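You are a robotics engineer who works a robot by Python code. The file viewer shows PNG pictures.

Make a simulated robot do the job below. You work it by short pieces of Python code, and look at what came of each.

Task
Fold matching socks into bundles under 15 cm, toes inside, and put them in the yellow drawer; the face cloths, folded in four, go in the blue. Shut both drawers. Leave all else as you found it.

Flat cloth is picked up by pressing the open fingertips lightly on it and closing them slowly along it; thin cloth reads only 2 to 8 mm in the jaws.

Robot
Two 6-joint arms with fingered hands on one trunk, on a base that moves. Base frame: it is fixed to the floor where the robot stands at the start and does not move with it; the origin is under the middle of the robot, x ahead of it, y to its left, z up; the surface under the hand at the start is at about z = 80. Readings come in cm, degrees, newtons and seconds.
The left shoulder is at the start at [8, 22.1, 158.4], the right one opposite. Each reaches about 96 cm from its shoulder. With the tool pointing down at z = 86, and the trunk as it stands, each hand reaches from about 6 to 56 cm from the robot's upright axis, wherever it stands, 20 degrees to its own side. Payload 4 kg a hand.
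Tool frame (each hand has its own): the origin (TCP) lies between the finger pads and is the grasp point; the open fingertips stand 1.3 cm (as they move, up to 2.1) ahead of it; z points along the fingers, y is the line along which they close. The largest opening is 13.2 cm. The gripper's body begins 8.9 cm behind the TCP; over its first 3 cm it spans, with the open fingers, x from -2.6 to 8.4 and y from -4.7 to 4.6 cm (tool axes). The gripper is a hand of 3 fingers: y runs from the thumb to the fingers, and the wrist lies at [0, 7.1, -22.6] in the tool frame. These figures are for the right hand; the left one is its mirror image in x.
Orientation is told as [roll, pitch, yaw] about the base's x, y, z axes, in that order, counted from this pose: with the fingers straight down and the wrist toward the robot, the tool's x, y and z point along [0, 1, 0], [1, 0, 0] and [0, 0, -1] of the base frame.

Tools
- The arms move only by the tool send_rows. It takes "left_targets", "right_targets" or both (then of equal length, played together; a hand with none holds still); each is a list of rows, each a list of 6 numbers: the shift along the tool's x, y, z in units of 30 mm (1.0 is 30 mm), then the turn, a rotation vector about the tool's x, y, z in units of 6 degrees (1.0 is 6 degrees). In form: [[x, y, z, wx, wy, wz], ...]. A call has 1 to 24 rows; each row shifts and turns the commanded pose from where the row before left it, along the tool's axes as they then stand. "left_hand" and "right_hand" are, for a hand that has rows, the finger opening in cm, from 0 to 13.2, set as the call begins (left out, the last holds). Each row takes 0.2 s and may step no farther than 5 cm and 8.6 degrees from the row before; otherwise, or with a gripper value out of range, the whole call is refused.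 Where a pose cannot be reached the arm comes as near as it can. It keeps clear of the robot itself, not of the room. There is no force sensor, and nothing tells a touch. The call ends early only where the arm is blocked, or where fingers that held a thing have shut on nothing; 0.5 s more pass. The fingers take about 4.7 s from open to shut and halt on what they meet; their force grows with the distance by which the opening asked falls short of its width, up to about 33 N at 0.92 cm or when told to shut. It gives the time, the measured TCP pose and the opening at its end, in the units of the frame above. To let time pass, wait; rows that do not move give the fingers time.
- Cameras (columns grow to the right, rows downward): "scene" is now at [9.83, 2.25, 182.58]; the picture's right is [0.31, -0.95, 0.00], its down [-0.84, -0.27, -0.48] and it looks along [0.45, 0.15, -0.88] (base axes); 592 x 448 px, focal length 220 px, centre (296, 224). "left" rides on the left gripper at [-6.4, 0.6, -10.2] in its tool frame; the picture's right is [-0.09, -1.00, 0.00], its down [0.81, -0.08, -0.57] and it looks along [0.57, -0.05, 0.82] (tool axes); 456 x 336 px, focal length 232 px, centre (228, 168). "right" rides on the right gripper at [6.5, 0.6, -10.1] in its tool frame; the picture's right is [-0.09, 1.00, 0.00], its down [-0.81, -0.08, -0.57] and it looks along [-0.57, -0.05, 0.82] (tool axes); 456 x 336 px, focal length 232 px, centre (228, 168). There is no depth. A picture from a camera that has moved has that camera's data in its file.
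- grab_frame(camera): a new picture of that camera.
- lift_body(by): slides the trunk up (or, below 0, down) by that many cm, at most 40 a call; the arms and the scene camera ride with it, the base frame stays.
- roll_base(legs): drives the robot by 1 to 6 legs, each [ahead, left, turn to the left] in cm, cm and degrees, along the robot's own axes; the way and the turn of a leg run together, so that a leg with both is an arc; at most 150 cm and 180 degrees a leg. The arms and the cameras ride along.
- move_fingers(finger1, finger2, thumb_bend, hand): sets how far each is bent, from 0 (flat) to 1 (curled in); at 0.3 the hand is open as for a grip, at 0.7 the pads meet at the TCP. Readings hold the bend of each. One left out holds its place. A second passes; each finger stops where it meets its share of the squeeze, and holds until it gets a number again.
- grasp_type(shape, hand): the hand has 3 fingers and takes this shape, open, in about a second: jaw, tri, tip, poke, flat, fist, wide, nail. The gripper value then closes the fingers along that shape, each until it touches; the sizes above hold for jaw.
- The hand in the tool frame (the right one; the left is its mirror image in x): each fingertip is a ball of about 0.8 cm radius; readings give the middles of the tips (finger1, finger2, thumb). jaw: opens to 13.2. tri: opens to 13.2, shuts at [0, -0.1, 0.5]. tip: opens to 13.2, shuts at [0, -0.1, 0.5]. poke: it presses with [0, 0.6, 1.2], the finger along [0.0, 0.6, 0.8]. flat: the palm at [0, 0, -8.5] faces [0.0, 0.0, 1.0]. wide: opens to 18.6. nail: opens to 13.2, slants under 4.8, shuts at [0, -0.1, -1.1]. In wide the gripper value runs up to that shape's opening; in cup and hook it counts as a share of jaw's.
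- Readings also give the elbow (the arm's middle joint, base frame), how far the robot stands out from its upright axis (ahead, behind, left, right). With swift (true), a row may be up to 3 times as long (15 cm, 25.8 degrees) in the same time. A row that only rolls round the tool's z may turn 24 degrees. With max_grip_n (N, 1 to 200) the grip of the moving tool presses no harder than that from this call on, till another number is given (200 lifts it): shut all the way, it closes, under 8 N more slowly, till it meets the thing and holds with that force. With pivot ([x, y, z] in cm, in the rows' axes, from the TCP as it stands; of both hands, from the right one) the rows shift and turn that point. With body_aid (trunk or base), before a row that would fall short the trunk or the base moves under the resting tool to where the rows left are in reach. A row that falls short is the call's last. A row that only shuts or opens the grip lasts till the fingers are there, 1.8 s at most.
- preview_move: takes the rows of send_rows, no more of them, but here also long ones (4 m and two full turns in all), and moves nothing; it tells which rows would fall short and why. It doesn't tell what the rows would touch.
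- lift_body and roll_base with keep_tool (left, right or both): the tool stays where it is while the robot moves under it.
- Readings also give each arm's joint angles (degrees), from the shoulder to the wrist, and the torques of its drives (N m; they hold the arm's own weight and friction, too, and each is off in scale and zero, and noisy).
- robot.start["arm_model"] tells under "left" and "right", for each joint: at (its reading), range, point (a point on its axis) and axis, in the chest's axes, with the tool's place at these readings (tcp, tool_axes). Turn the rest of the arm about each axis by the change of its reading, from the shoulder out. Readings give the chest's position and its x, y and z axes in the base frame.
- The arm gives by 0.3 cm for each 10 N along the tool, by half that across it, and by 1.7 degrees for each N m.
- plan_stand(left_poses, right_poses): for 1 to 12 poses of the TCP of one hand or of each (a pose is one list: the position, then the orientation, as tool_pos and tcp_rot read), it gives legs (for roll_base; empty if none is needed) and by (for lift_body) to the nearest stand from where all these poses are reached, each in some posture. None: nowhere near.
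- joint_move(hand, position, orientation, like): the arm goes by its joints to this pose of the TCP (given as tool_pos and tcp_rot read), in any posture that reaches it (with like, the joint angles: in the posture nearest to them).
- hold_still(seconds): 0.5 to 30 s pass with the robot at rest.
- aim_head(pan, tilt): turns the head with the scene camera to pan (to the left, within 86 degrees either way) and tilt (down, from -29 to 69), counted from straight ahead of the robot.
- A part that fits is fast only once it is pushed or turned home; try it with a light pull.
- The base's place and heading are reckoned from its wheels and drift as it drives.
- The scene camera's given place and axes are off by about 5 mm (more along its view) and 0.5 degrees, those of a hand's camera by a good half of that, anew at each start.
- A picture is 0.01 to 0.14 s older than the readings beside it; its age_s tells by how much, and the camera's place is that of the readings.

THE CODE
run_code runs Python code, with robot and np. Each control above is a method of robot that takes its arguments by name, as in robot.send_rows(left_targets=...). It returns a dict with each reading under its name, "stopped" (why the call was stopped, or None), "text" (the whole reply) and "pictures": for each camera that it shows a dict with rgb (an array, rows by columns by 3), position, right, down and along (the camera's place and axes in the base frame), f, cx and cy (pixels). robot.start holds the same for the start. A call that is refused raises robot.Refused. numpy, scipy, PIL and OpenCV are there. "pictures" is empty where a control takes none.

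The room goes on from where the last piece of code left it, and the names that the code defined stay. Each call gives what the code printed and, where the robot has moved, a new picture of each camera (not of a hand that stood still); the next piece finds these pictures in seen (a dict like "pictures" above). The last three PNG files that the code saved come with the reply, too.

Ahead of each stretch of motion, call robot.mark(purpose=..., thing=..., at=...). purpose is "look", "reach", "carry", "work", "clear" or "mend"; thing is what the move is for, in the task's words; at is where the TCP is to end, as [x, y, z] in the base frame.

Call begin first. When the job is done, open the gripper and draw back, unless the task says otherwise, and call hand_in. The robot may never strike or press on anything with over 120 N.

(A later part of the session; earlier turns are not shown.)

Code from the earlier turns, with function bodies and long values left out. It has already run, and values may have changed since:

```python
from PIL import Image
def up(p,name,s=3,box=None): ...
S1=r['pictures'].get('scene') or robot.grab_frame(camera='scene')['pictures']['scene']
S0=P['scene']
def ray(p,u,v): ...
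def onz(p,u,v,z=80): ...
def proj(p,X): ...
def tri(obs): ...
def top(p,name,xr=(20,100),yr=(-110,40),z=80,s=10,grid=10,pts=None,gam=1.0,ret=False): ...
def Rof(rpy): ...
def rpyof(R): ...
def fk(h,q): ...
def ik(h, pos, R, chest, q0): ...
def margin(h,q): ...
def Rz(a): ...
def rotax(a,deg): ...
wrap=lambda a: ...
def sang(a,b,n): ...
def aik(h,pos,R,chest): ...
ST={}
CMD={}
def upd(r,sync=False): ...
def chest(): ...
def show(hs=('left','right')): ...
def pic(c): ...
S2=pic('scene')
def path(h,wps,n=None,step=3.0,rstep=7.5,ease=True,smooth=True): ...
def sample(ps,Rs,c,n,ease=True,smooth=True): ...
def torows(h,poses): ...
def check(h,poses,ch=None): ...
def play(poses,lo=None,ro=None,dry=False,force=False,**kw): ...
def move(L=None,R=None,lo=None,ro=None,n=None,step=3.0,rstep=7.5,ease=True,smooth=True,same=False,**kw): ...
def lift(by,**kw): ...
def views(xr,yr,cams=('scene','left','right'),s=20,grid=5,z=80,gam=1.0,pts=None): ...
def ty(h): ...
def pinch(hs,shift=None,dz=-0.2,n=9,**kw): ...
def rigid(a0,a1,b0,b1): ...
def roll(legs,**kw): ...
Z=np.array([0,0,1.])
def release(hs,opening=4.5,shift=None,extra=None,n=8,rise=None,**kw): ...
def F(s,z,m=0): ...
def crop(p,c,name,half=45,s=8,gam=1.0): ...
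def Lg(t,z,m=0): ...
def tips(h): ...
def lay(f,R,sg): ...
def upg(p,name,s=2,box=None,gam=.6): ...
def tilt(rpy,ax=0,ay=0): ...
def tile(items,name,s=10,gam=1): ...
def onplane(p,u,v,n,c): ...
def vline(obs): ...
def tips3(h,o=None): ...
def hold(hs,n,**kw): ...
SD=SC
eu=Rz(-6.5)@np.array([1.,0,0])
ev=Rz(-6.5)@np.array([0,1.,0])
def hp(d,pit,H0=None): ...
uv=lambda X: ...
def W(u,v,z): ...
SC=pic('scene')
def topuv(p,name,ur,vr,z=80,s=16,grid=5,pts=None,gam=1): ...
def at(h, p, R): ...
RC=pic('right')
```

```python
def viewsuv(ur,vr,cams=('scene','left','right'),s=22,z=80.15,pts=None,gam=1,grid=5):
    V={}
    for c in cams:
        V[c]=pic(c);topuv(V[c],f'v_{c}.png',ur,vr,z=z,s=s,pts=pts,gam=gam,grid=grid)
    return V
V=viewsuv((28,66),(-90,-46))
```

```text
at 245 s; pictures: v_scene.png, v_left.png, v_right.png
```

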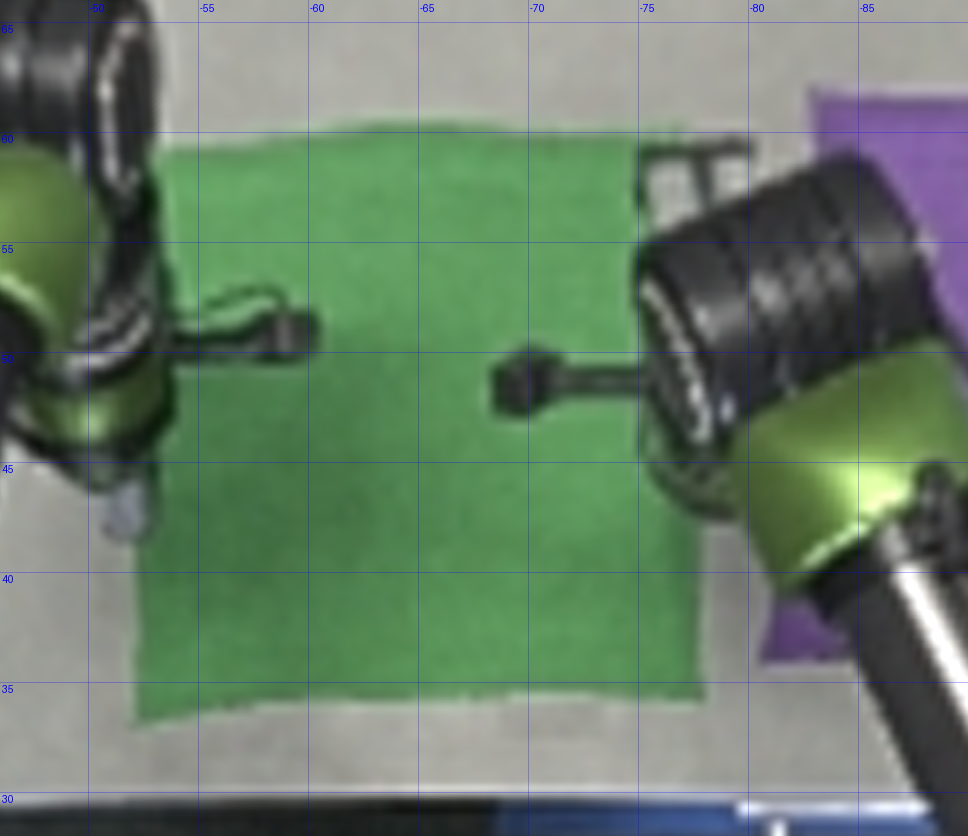

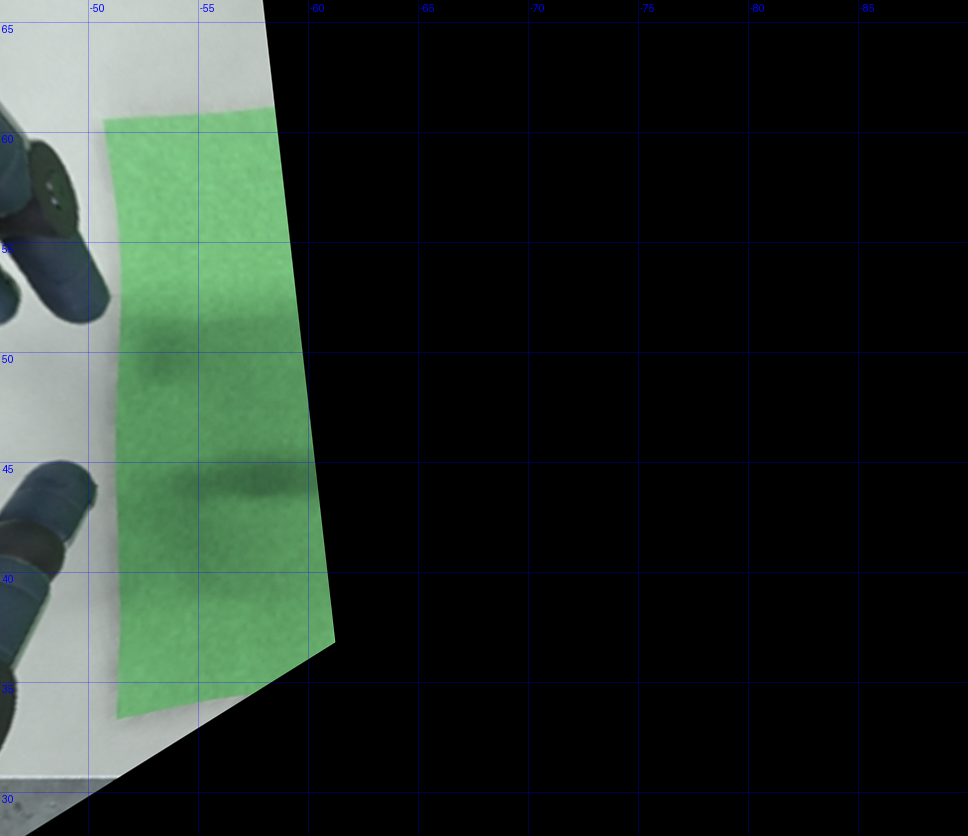

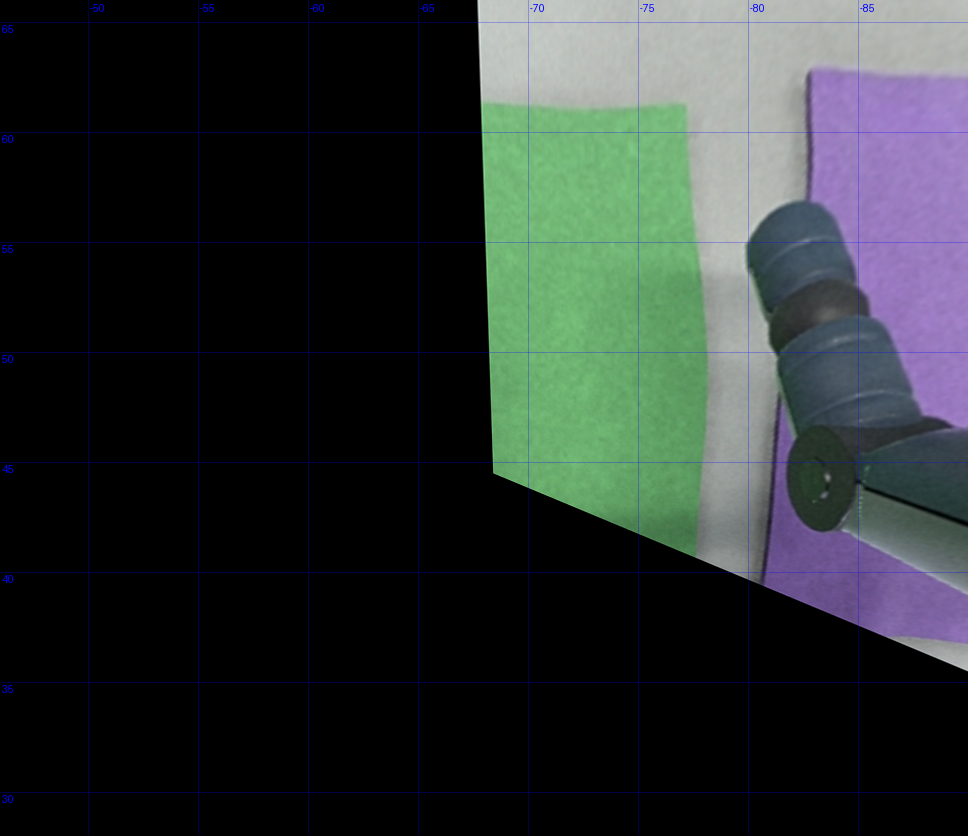

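```python
R0y=Rof([0,0,-5.0])
pl,pr=W(47.4,-54.2,0),W(48.1,-75.6,0)
move(L=[(pl+Z*84.5,R0y),(pl+Z*81.45,R0y)],R=[(pr+Z*85,Rof([0,-5,-5])),(pr+Z*81.45,R0y)],n=10)
show()
pinch(['left','right'],dz=-0.25,n=7)
show()
```

```text
left: n=10 slack 3.1 margin 5 jump 5 elbowz 120 q6 [-110,-102] q7 [12,15] end [ -12.   17.    0.   46.    9. -102.   12.]
  right: n=10 slack 1.9 margin 8 jump 10 elbowz 120 q6 [-107,-88] q7 [14,18] end [-18.  22.   0.  39.  10. -99.  14.]
left [41.03, -59.02, 81.64] [0.1, -0.3, -5.0] cmd [ 40.96 -59.22  81.45] open 3.4 q [-12.2, 16.0, 0.0, 48.4, 8.7, -103.1, 12.6] tq [1.92, 13.89, 1.44, 4.41, 0.22, 0.18, -0.26] tips [[-1.17, 2.52, 0.49], [1.16, 2.39, 0.53], [-0.07, -2.63, 0.4]]
right [39.22, -80.3, 81.68] [-0.1, -0.1, -5.0] cmd [ 39.23 -80.56  81.45] open 3.45 q [-17.9, 20.2, 0.0, 42.1, 10.6, -100.7, 14.8] tq [0.74, 12.97, 0.29, 4.96, 0.02, -0.33, -0.25] tips [[1.14, 2.5, 0.49], [-1.17, 2.46, 0.5], [0.03, -2.52, 0.41]]
t 248.1 base [-3.8, -66.52, -6.5] chest [-3.27, -67.0, 157.53]
  left: n=7 slack 2.9 margin 13 jump 1 elbowz 123 q6 [-102,-101] q7 [12,12] end [ -12.   17.    0.   45.    9. -101.   12.]
  right: n=7 slack 1.7 margin 16 jump 1 elbowz 124 q6 [-99,-98] q7 [14,14] end [-18.  22.   0.  37.  10. -98.  14.]
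left [41.32, -59.16, 81.63] [0.0, -0.4, -5.1] cmd [ 40.96 -59.22  81.2 ] open 0.2 q [-12.2, 16.5, 0.0, 47.7, 8.8, -102.8, 12.4] tq [1.13, 7.15, 1.47, 2.34, -0.18, 0.12, -0.05] tips [[-1.15, 0.74, 0.54], [1.22, 0.69, 0.53], [-0.04, -1.3, 0.37]]
right [39.45, -80.3, 81.69] [0.0, -0.2, -5.0] cmd [ 39.23 -80.56  81.2 ] open 0.15 q [-17.8, 20.5, 0.0, 41.5, 10.6, -100.4, 14.7] tq [-0.14, 7.48, 0.44, 2.97, -0.11, -0.55, -0.07] tips [[1.25, 0.46, 0.51], [-1.18, 0.57, 0.58], [0.02, -1.5, 0.4]]
t 250.2 base [-3.8, -66.52, -6.5] chest [-3.27, -67.02, 157.52]
at 250 s; pictures: scene, right, left
```

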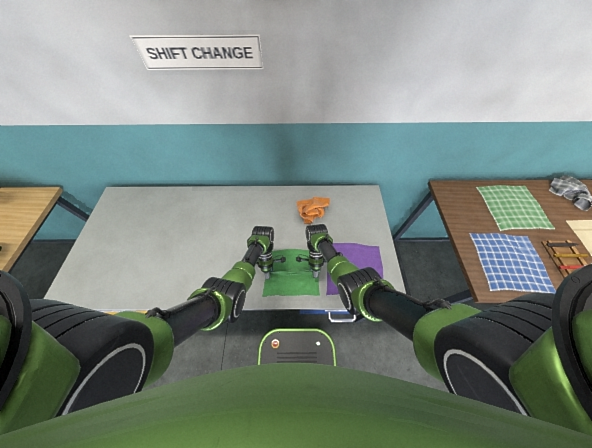

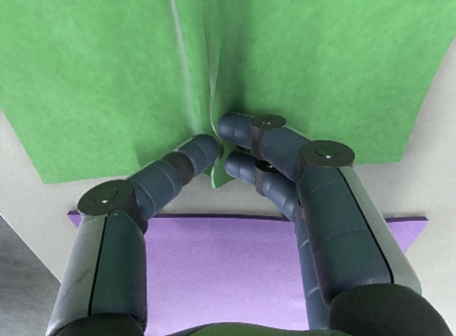

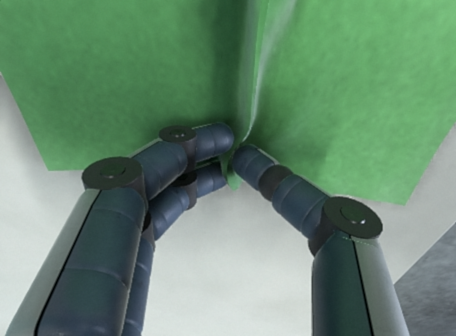

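```python
up(pic('right'),'a.png',4,(50,100,330,260))
robot.mark(purpose="work", thing="green face cloth", at=W(38,-54.2,82.3).round(1).tolist())
def both(wps,pl,pr,yaw=-5.0,**kw):
    e=Rz(yaw)@np.array([1.,0,0])
    f=lambda p0:[(p0*[1,1,0]+e*du+Z*z,Rof([0,pit,yaw])) for du,z,pit in wps]
    return move(L=f(pl),R=f(pr),same=True,**kw)
both([(0.2,84.5,-2),(1.2,90,-11),(3.5,94.3,-20)],pl,pr,step=1.6)
show()
```

```text
left: n=10 slack 3.8 margin 2 jump 7 elbowz 120 q6 [-113,-104] q7 [13,16] end [ -13.    1.    0.   91.    6. -112.   16.]
  right: n=10 slack 2.6 margin 3 jump 8 elbowz 120 q6 [-112,-101] q7 [15,19] end [ -20.    4.    0.   88.    7. -111.   19.]
left [44.48, -59.28, 94.26] [-0.4, -19.7, -4.9] cmd [ 44.45 -59.52  94.3 ] open 0.35 q [-13.4, 0.8, 0.0, 92.0, 5.8, -112.2, 16.0] tq [2.93, 9.88, 1.54, 7.34, -0.59, -0.18, 0.18] tips [[-1.23, 0.46, 0.36], [1.15, 0.51, 0.56], [-0.05, -1.03, 0.19]]
right [42.68, -80.53, 94.49] [-0.1, -20.1, -5.1] cmd [ 42.72 -80.86  94.3 ] open 0.28 q [-19.9, 3.6, 0.0, 89.2, 6.6, -111.5, 20.1] tq [1.26, 9.58, 0.35, 7.81, -0.67, -0.27, 0.01] tips [[1.19, 0.25, 0.38], [-1.13, 0.11, 0.36], [0.03, -1.0, 0.25]]
t 253.6 base [-3.8, -66.52, -6.5] chest [-3.2, -67.0, 157.51]
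at 254 s; pictures: scene, right, left, a.png
```

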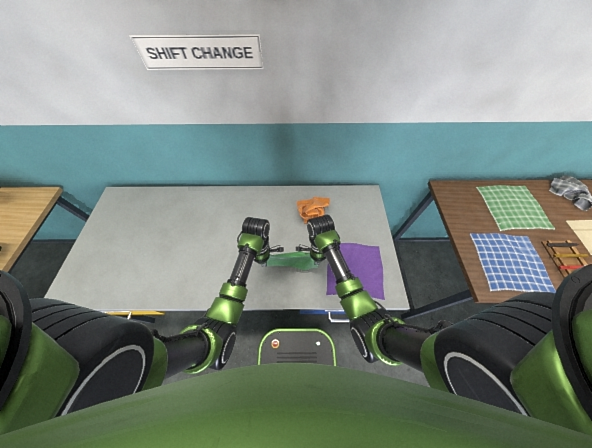

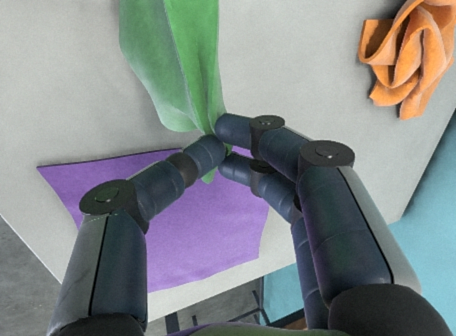

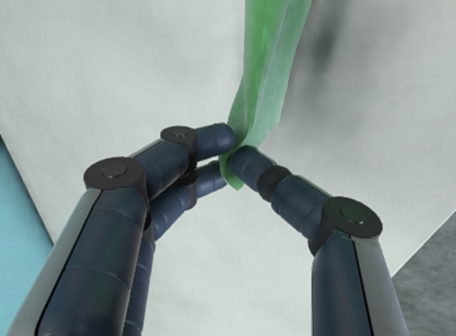

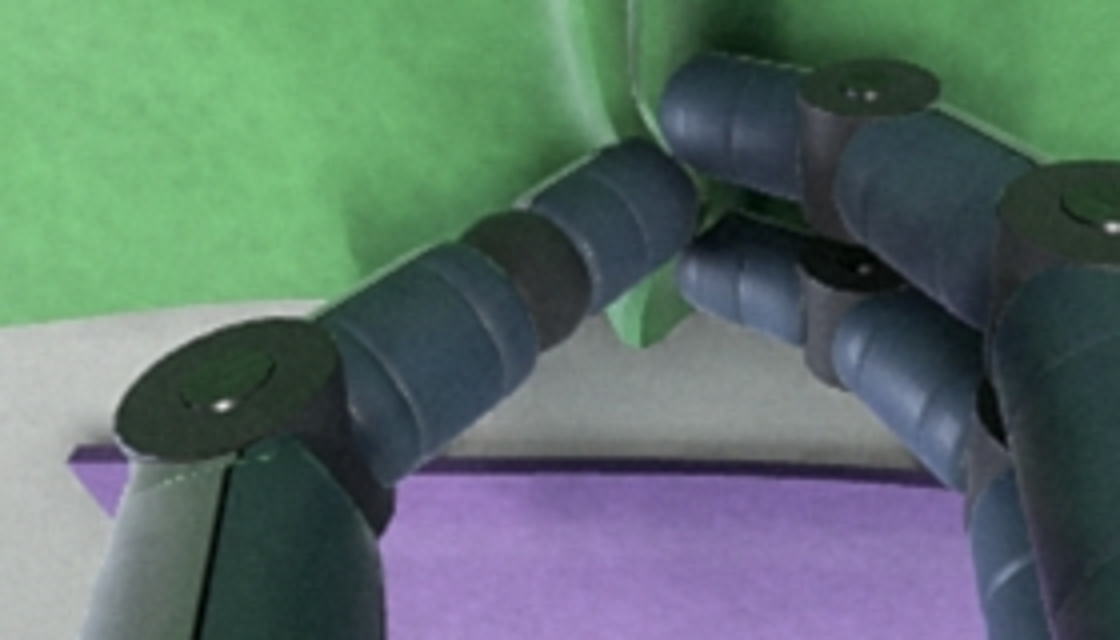

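```python
OR1=pic('right');ORS=pic('scene')
both([(1.6,92.7,-21),(-2.4,89.8,-23),(-6.3,86.2,-25),(-9.3,83.3,-27),(-10.2,82.3,-28)],pl,pr,step=1.4)
show()
V=viewsuv((28,62),(-86,-46),z=80.7)
```

```text
left: n=15 slack 15.2 margin 4 jump 3 elbowz 120 q6 [-111,-81] q7 [16,25] end [-25. -18.   0.  88.   5. -81.  25.]
  right: n=15 slack 14.3 margin 5 jump 3 elbowz 120 q6 [-110,-81] q7 [20,29] end [-31. -15.   0.  86.   6. -81.  29.]
left [30.8, -58.14, 82.31] [-0.3, -28.1, -4.8] cmd [ 30.8  -58.33  82.3 ] open 0.35 q [-24.7, -18.3, 0.0, 88.5, 5.4, -80.8, 24.7] tq [1.79, 0.67, 1.49, 6.02, -0.36, -0.06, 0.17] tips [[-1.23, 0.46, 0.36], [1.15, 0.51, 0.56], [-0.05, -1.03, 0.19]]
right [29.02, -79.46, 82.47] [-0.2, -28.0, -4.9] cmd [ 29.07 -79.67  82.3 ] open 0.28 q [-31.9, -15.1, 0.0, 86.3, 6.0, -81.7, 29.2] tq [0.58, 0.84, 0.34, 6.58, -0.46, -0.44, 0.1] tips [[1.19, 0.25, 0.38], [-1.13, 0.11, 0.36], [0.03, -1.0, 0.25]]
t 258.4 base [-3.8, -66.52, -6.5] chest [-3.4, -66.98, 157.51]
at 258 s; pictures: scene, right, left, v_scene.png, v_left.png, v_right.png
```

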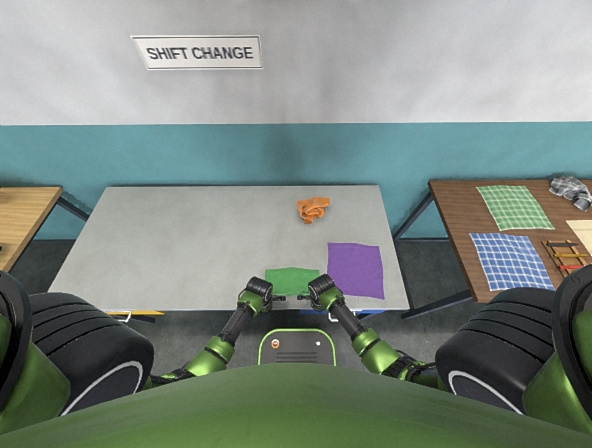

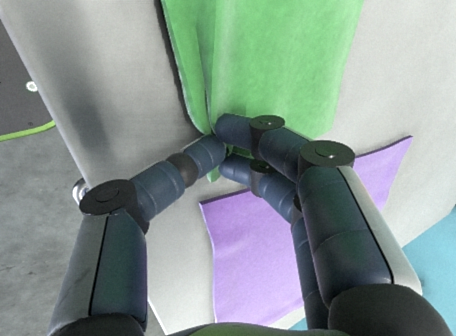

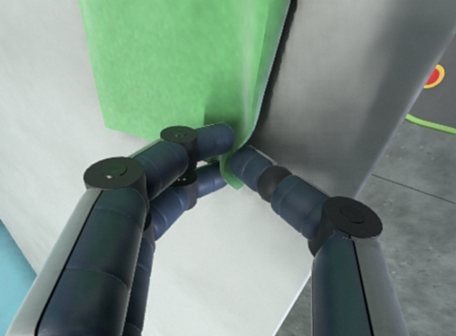

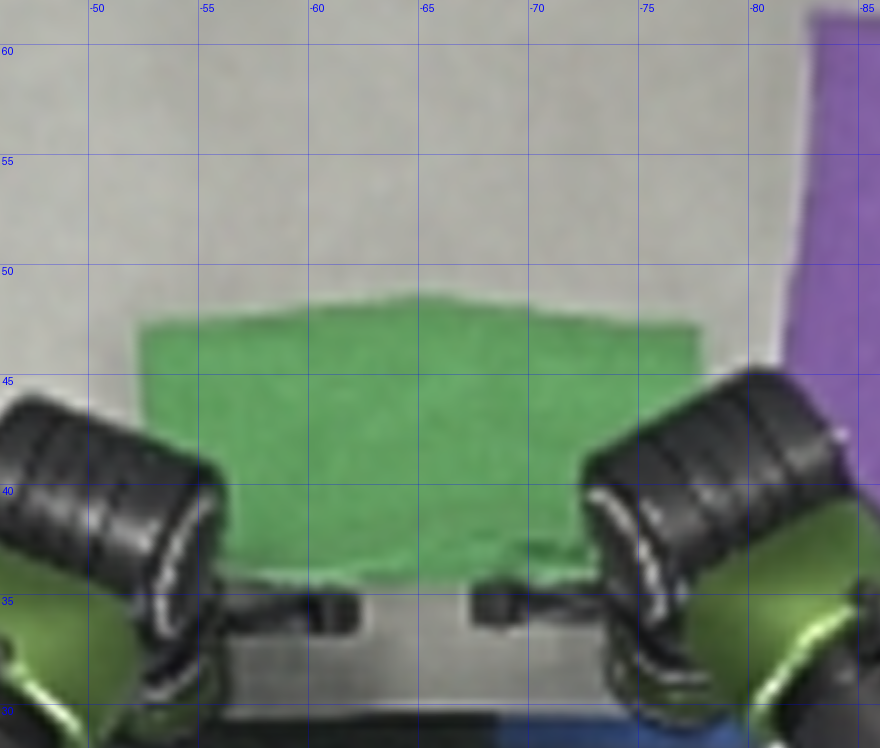

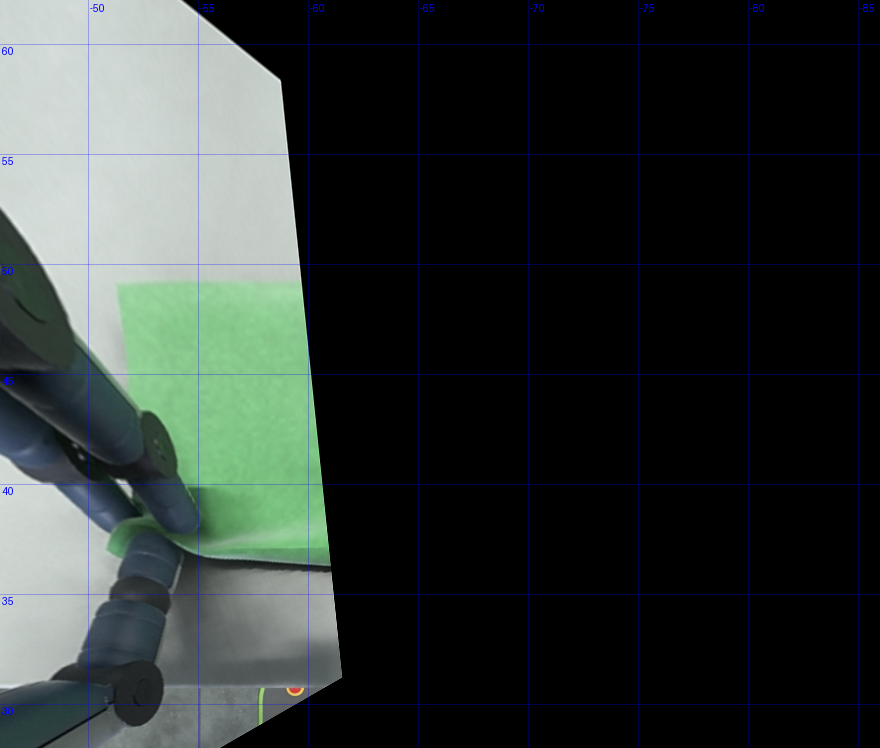

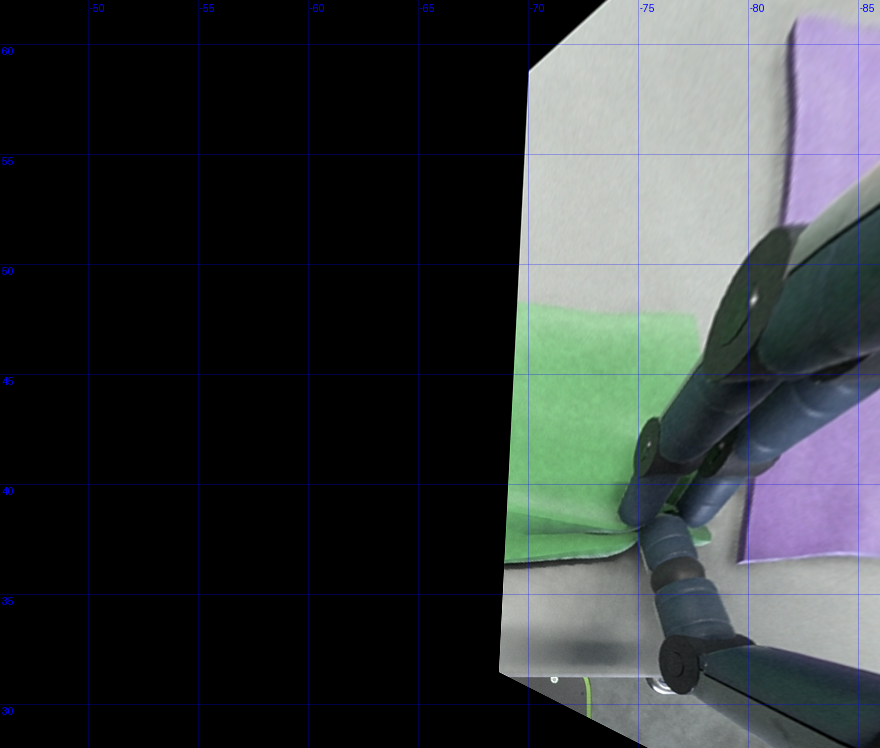

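```python
def release_both(opening=3.3,back=2.0,rise=7,pit=-20,fw=3,yaw=-5.0):
    e=Rz(yaw)@np.array([1.,0,0]);poses={}
    for h in('left','right'):
        p,R=CMD[h];ps=[(p-e*back*i/6+Z*.45*i/6,R) for i in range(1,7)]
        sv=CMD[h];CMD[h]=ps[-1]
        w=path(h,[(ps[-1][0]+Z*3,R),(ps[-1][0]+Z*rise+e*fw,Rof([0,pit,yaw]))],step=2.4);CMD[h]=sv
        poses[h]=ps+sample(*w,6)
    return play(poses,lo=opening,ro=opening)
robot.mark(purpose="clear", thing="green face cloth", at=W(38,-54.2,90).round(1).tolist())
release_both(opening=3.4)
show()
V=viewsuv((28,62),(-86,-46),z=80.7)
```

```text
left: n=12 slack 15.4 margin 12 jump 6 elbowz 120 q6 [-103,-81] q7 [22,27] end [ -20.  -16.    0.  100.    8. -103.   22.]
  right: n=12 slack 14.4 margin 12 jump 5 elbowz 120 q6 [-103,-82] q7 [26,31] end [ -27.  -13.    0.   98.    9. -103.   26.]
left [31.88, -58.21, 89.74] [-0.2, -20.0, -4.9] cmd [ 31.79 -58.42  89.75] open 3.55 q [-20.6, -16.4, 0.0, 100.9, 7.7, -102.9, 22.4] tq [2.16, 3.94, 1.48, 6.65, -0.04, -0.16, -0.08] tips [[-1.18, 2.48, 0.54], [1.19, 2.55, 0.45], [-0.01, -2.54, 0.39]]
right [30.04, -79.56, 89.9] [-0.3, -19.9, -4.7] cmd [ 30.07 -79.76  89.75] open 3.45 q [-27.6, -13.3, 0.0, 98.6, 8.7, -103.3, 26.8] tq [0.62, 4.36, 0.46, 7.5, -0.06, -0.23, -0.17] tips [[1.19, 2.47, 0.56], [-1.21, 2.52, 0.57], [-0.02, -2.65, 0.37]]
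t 261.4 base [-3.8, -66.52, -6.5] chest [-3.32, -67.0, 157.51]
at 261 s; pictures: scene, right, left, v_scene.png, v_left.png, v_right.png
```

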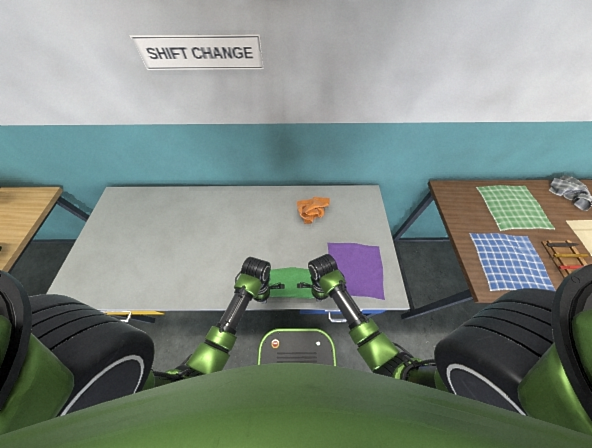

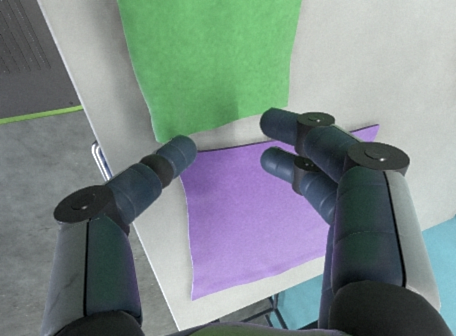

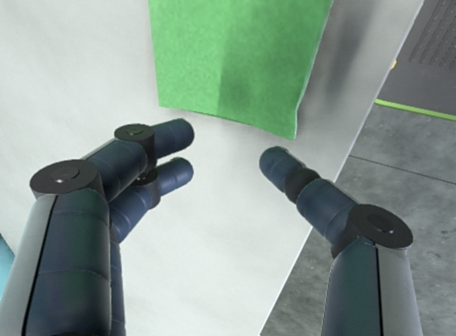

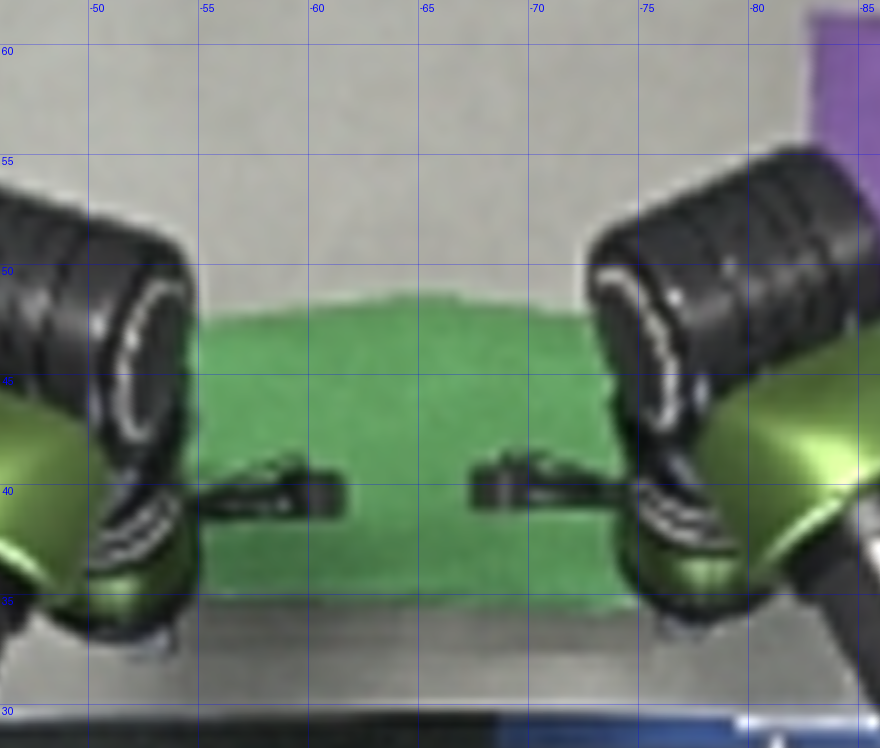

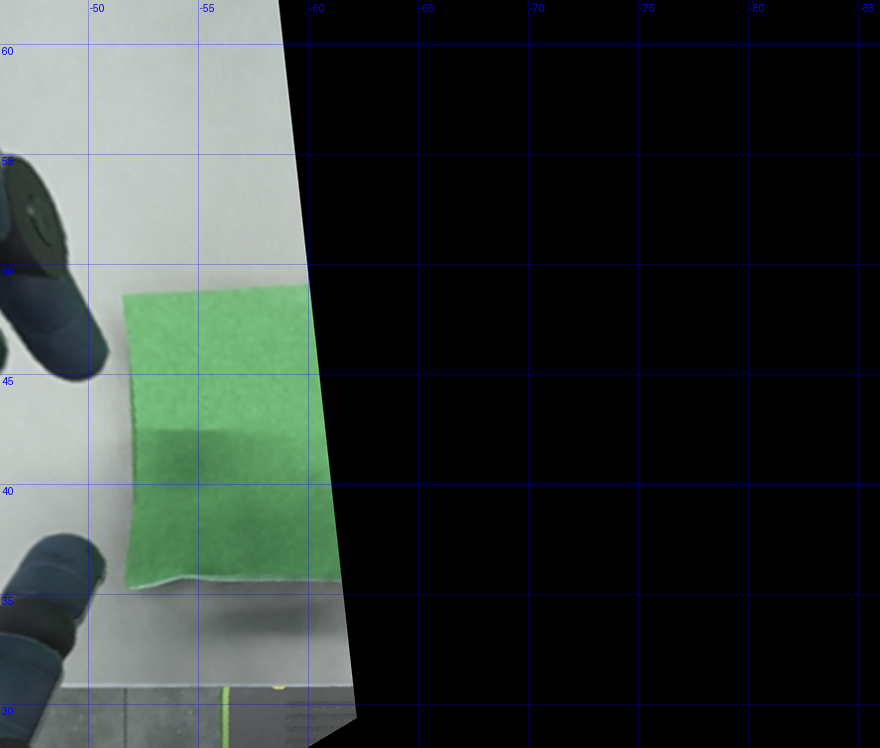

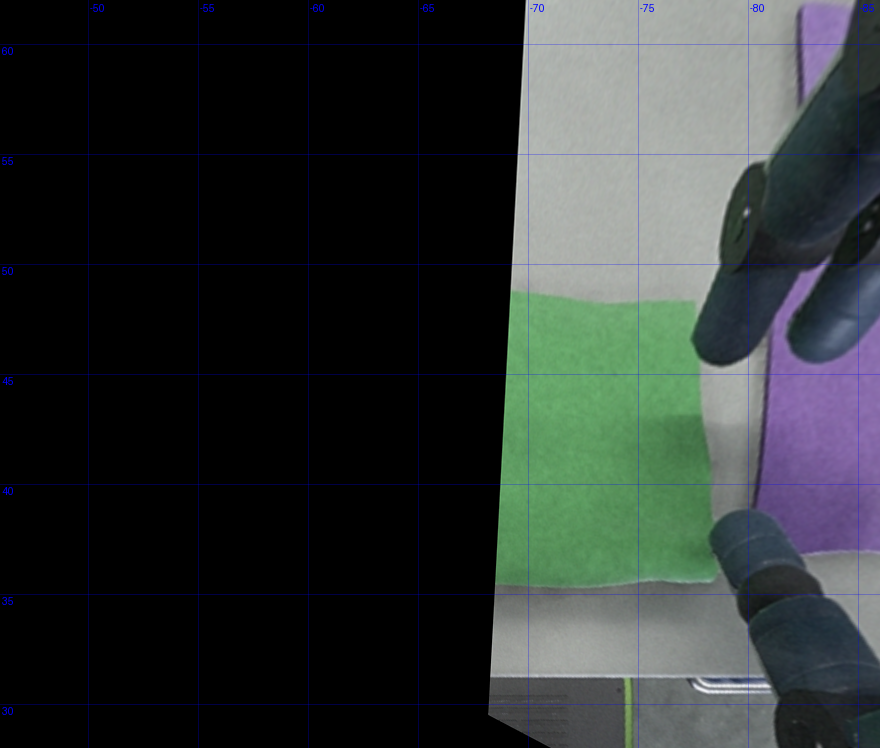

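```python
up(OR1,'a.png',8,(350,0,456,130))
topuv(OR1,'b.png',(66,98),(-92,-60),z=81,s=28)
ims=[]
for p in(S0,S1,S2,SD,ORS,V['scene']):
    topuv(p,'tmp.png',(68,96),(-91,-63),z=81,s=16);ims.append(Image.open('tmp.png').copy())
o=Image.new('RGB',(448*3,448*2))
for i,im in enumerate(ims):o.paste(im,((i%3)*448,(i//3)*448))
o.save('c.png')
import os;os.remove('tmp.png')
```

```text
at 261 s; pictures: a.png, b.png, c.png
```

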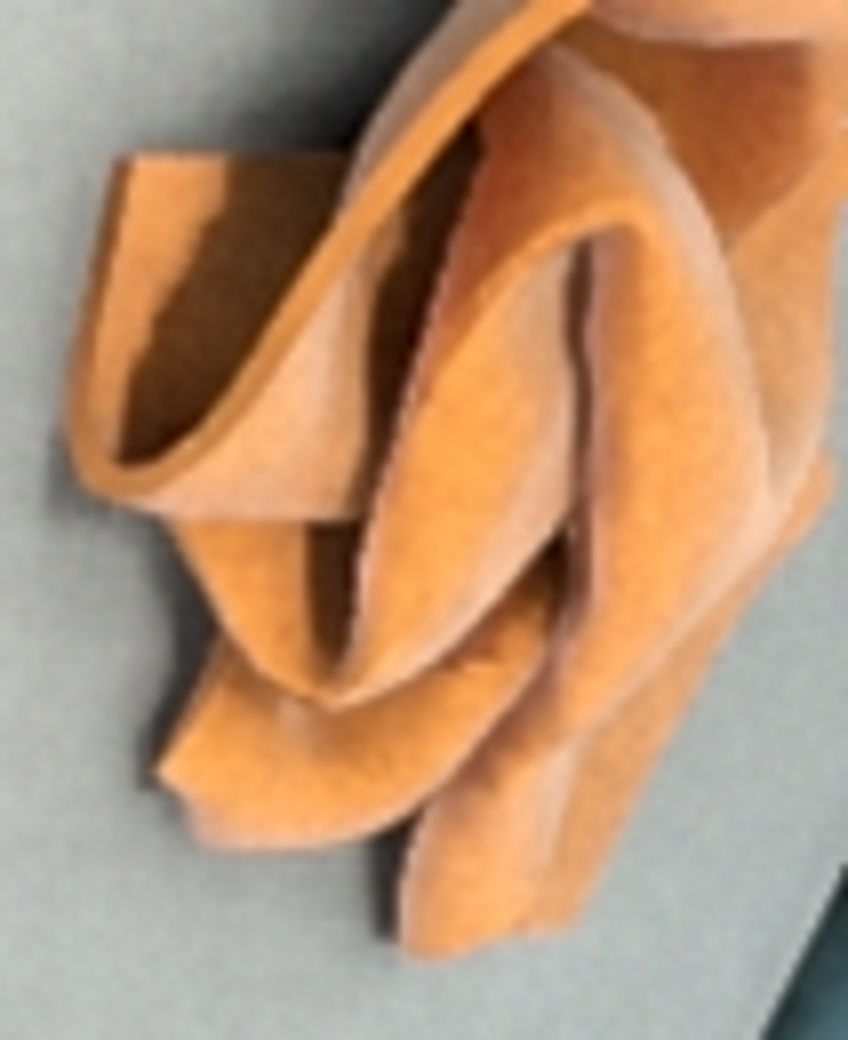

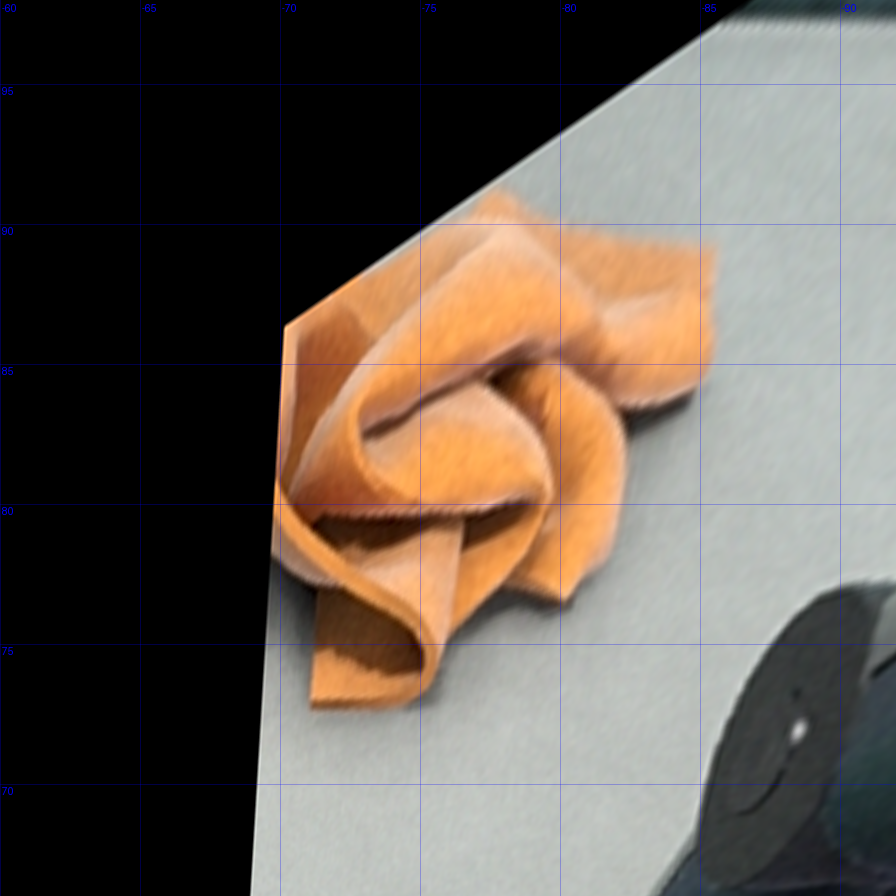

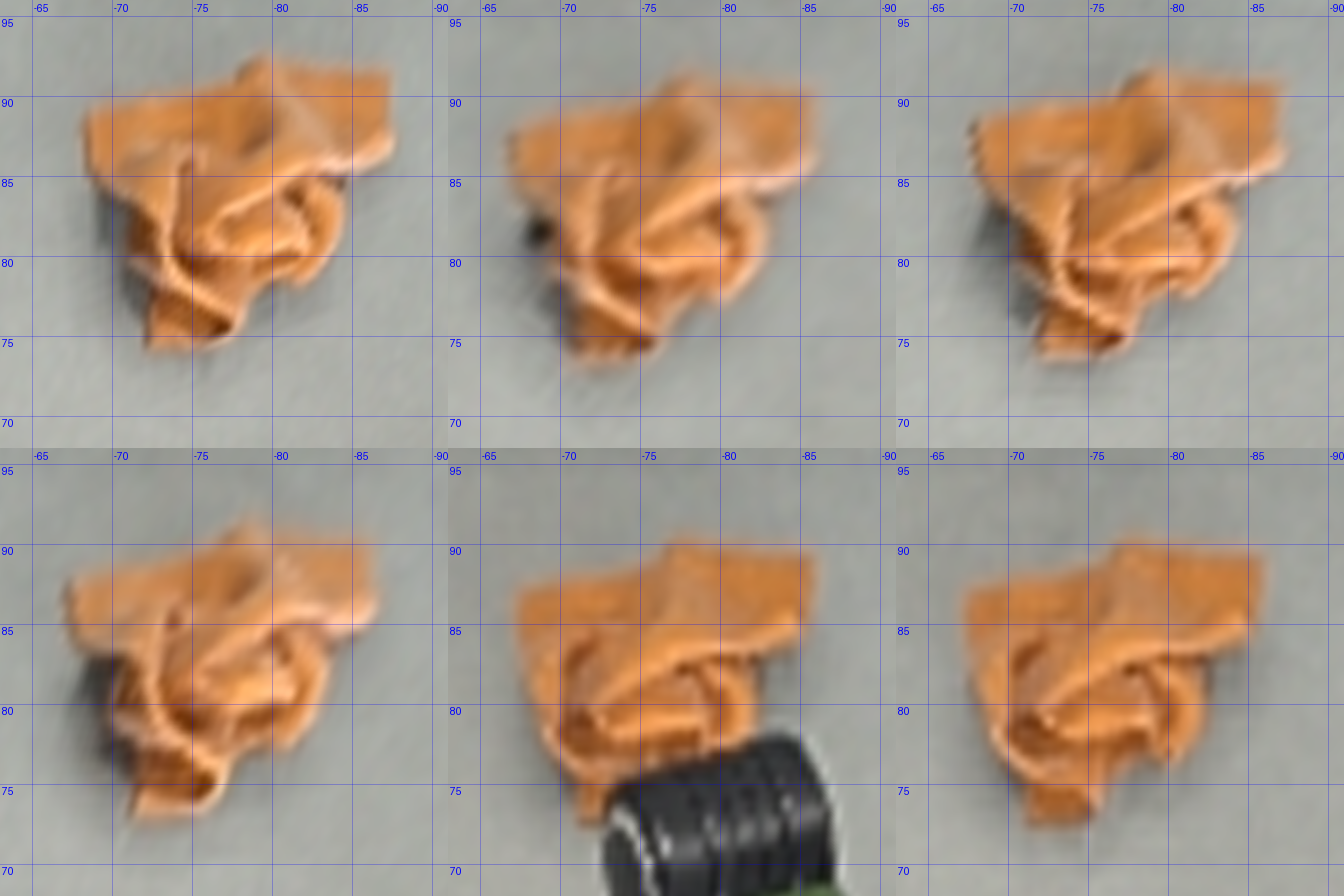

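```python
robot.mark(purpose="reach", thing="purple face cloth", at=W(49.5,-84,81.4).round(1).tolist())
roll([[1.0,-28.3,0]])
print(uv(np.array(ST['chest position'])),ST['robot x, y, heading'])
V=viewsuv((28,68),(-116,-74),z=80.35,s=20)
```

```text
[  5.4 -94.4 157.5] [-5.45, -94.58, -6.5]
at 264 s; pictures: scene, right, left, v_scene.png, v_left.png, v_right.png
```

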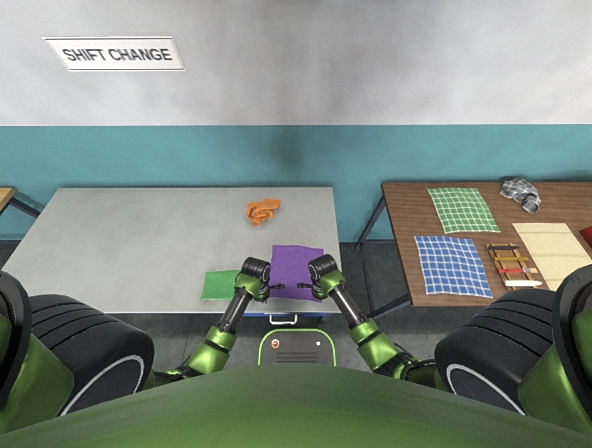

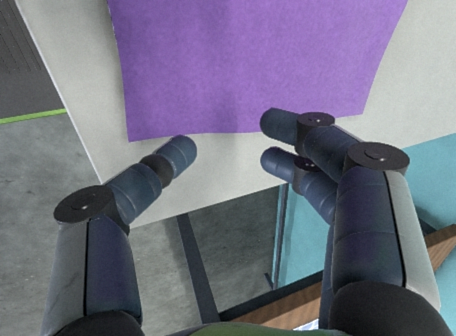

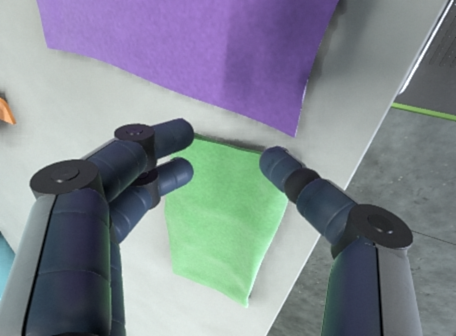

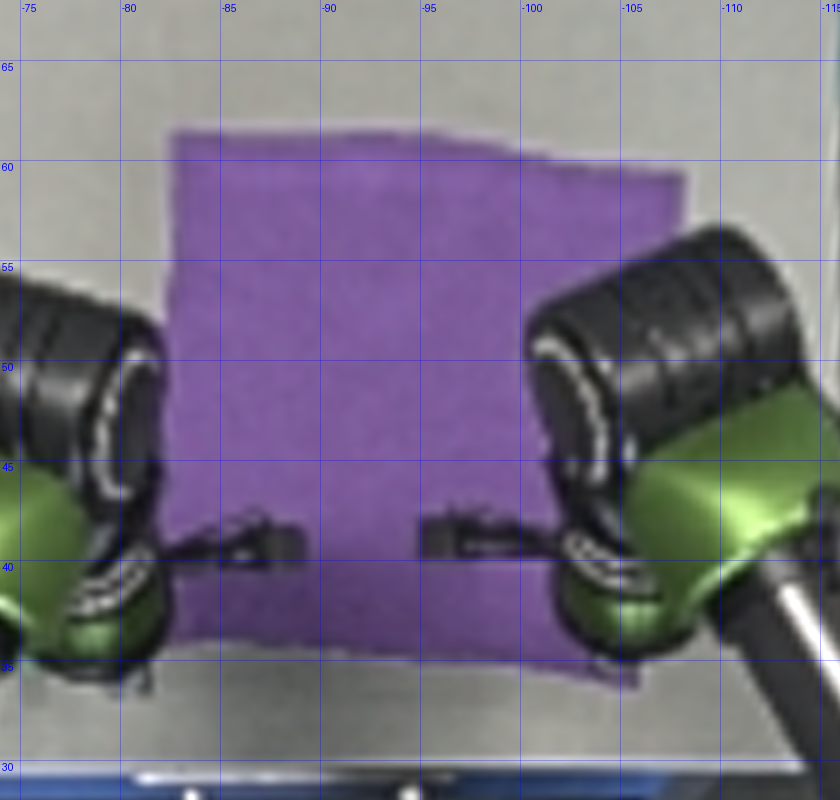

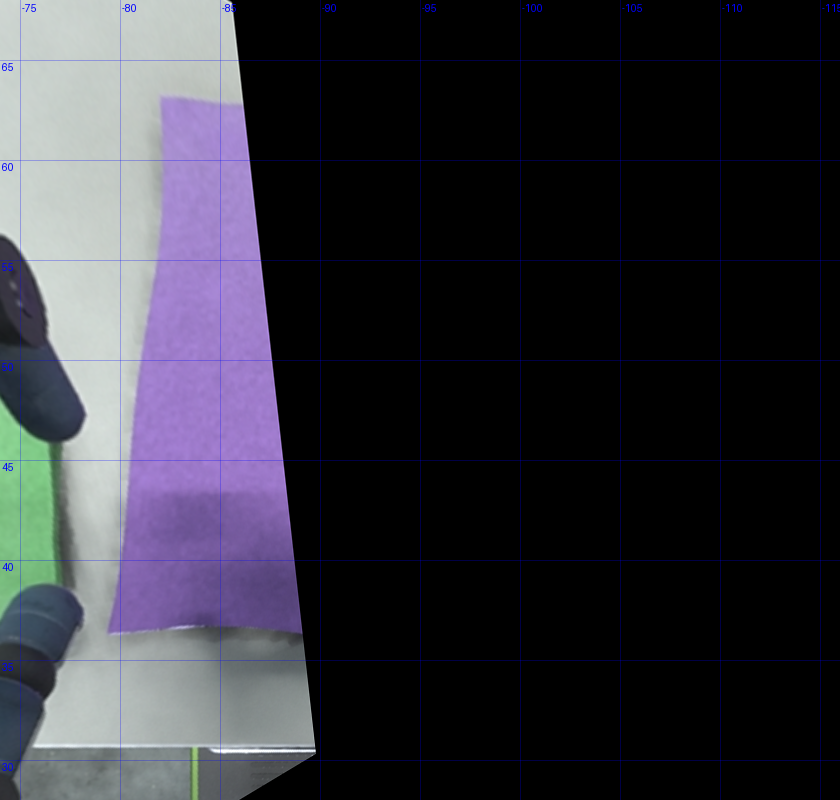

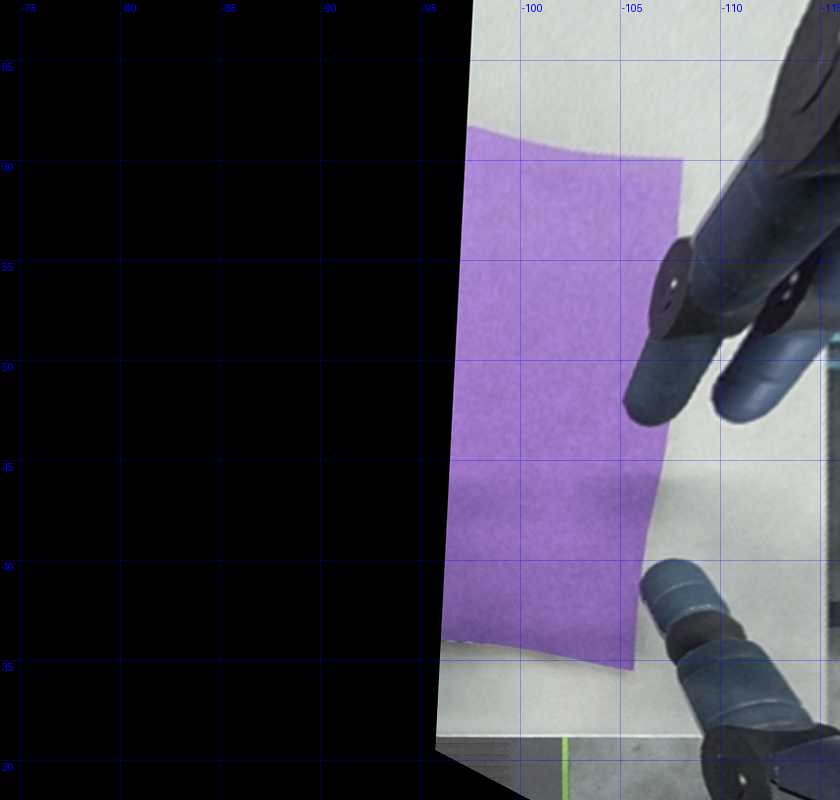

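```python
yw=-11.3;Ry=Rof([0,0,yw])
pl,pr=W(49.55,-83.8,0),W(47.8,-104.8,0)
move(L=[(pl+Z*85.5-eu*1.5,Rof([0,-6,-9])),(pl+Z*81.6,Ry)],R=[(pr+Z*85.5-eu*1.5,Rof([0,-6,-9])),(pr+Z*81.6,Ry)],n=9)
pinch(['left','right'],dz=-0.3,n=7)
show()
up(pic('right'),'a.png',1);up(pic('left'),'b.png',1)
robot.mark(purpose="work", thing="purple face cloth", at=W(39.5,-83,82.3).round(1).tolist())
both([(0.2,84.5,-2),(1.2,90,-11),(3.0,94.3,-20)],pl,pr,yaw=yw,step=1.6)
show()
```

```text
left: n=9 slack 2.1 margin 6 jump 10 elbowz 120 q6 [-109,-101] q7 [9,21] end [ -15.   21.    0.   40.    7. -101.    9.]
  right: n=9 slack 3.3 margin 7 jump 8 elbowz 120 q6 [-108,-102] q7 [18,25] end [ -15.   16.    0.   47.   13. -102.   18.]
  left: n=7 slack 2.0 margin 15 jump 1 elbowz 124 q6 [-100,-100] q7 [9,9] end [ -15.   21.    0.   39.    7. -100.    9.]
  right: n=7 slack 3.2 margin 14 jump 1 elbowz 123 q6 [-101,-101] q7 [19,19] end [ -16.   17.    0.   46.   13. -101.   19.]
left [39.9, -89.27, 81.67] [0.1, -0.1, -11.4] cmd [ 39.75 -88.87  81.3 ] open 0.0 q [-15.7, 20.5, 0.0, 41.5, 6.9, -101.3, 9.6] tq [1.79, 10.39, 1.48, 3.07, -0.35, 0.35, 0.06] tips [[-1.15, 0.88, 0.55], [1.25, 1.07, 0.45], [0.01, -1.03, 0.51]]
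right [35.88, -109.79, 81.64] [0.3, -0.1, -11.1] cmd [  35.63 -109.54   81.3 ] open 0.55 q [-14.8, 15.8, 0.0, 48.7, 13.0, -102.2, 18.0] tq [-0.14, 6.92, 0.32, 3.16, -0.28, -0.18, -0.06] tips [[1.19, 0.8, 0.52], [-1.2, 0.96, 0.56], [0.05, -1.3, 0.42]]
t 268.1 base [-5.99, -94.94, -6.3] chest [-5.3, -94.9, 157.52]
  left: n=10 slack 2.8 margin 2 jump 7 elbowz 120 q6 [-113,-103] q7 [9,12] end [ -16.    3.    0.   89.    4. -112.   12.]
  right: n=10 slack 4.0 margin 3 jump 6 elbowz 120 q6 [-112,-103] q7 [19,25] end [ -18.    0.    0.   92.    8. -111.   25.]
left [42.58, -89.62, 94.32] [0.1, -20.0, -11.4] cmd [ 42.69 -89.46  94.3 ] open 0.0 q [-17.0, 2.4, 0.0, 90.3, 4.2, -112.2, 12.8] tq [1.74, 11.63, 1.46, 7.41, 0.0, -0.14, -0.08] tips [[-1.25, 0.25, 0.5], [1.22, 0.28, 0.51], [-0.01, -0.66, 0.28]]
right [38.49, -110.3, 94.27] [0.2, -19.9, -11.2] cmd [  38.57 -110.13   94.3 ] open 0.65 q [-17.6, -0.2, 0.0, 93.1, 8.3, -111.3, 24.3] tq [0.34, 9.01, 0.38, 7.86, -0.02, -0.2, -0.11] tips [[1.24, 0.76, 0.51], [-1.21, 0.74, 0.41], [-0.02, -0.98, 0.25]]
t 271.7 base [-6.0, -94.94, -6.3] chest [-5.27, -94.88, 157.51]
at 272 s; pictures: scene, right, left, a.png, b.png
```

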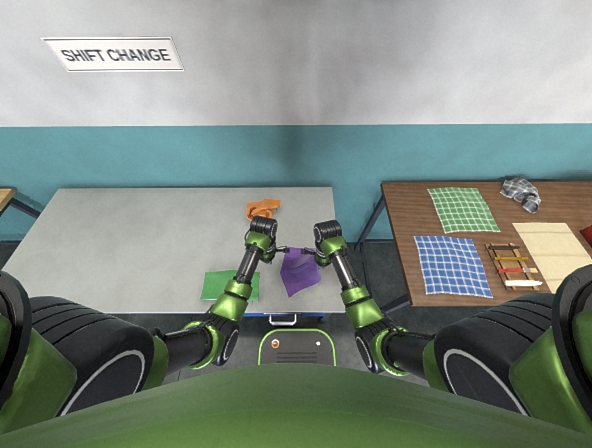

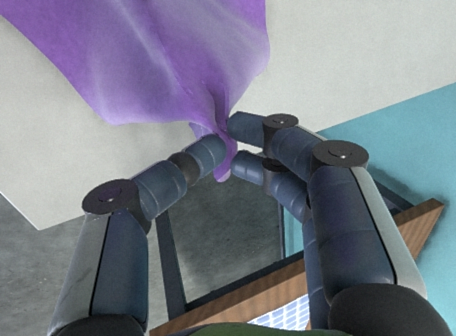

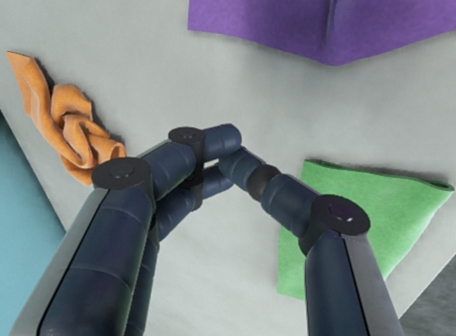

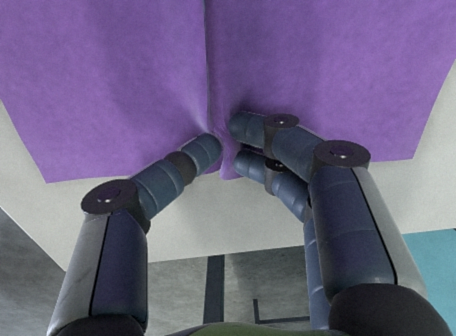

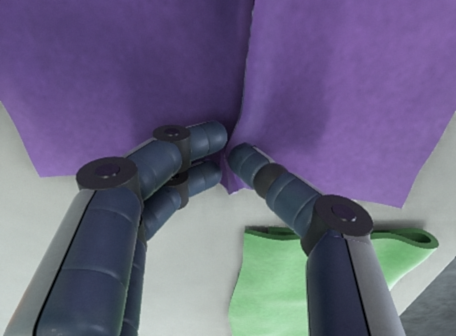

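```python
V=viewsuv((28,68),(-118,-74),z=80.35,s=20,cams=('scene','left'),pts=[CMD['left'][0],CMD['right'][0]])
```

```text
at 272 s; pictures: v_scene.png, v_left.png
```

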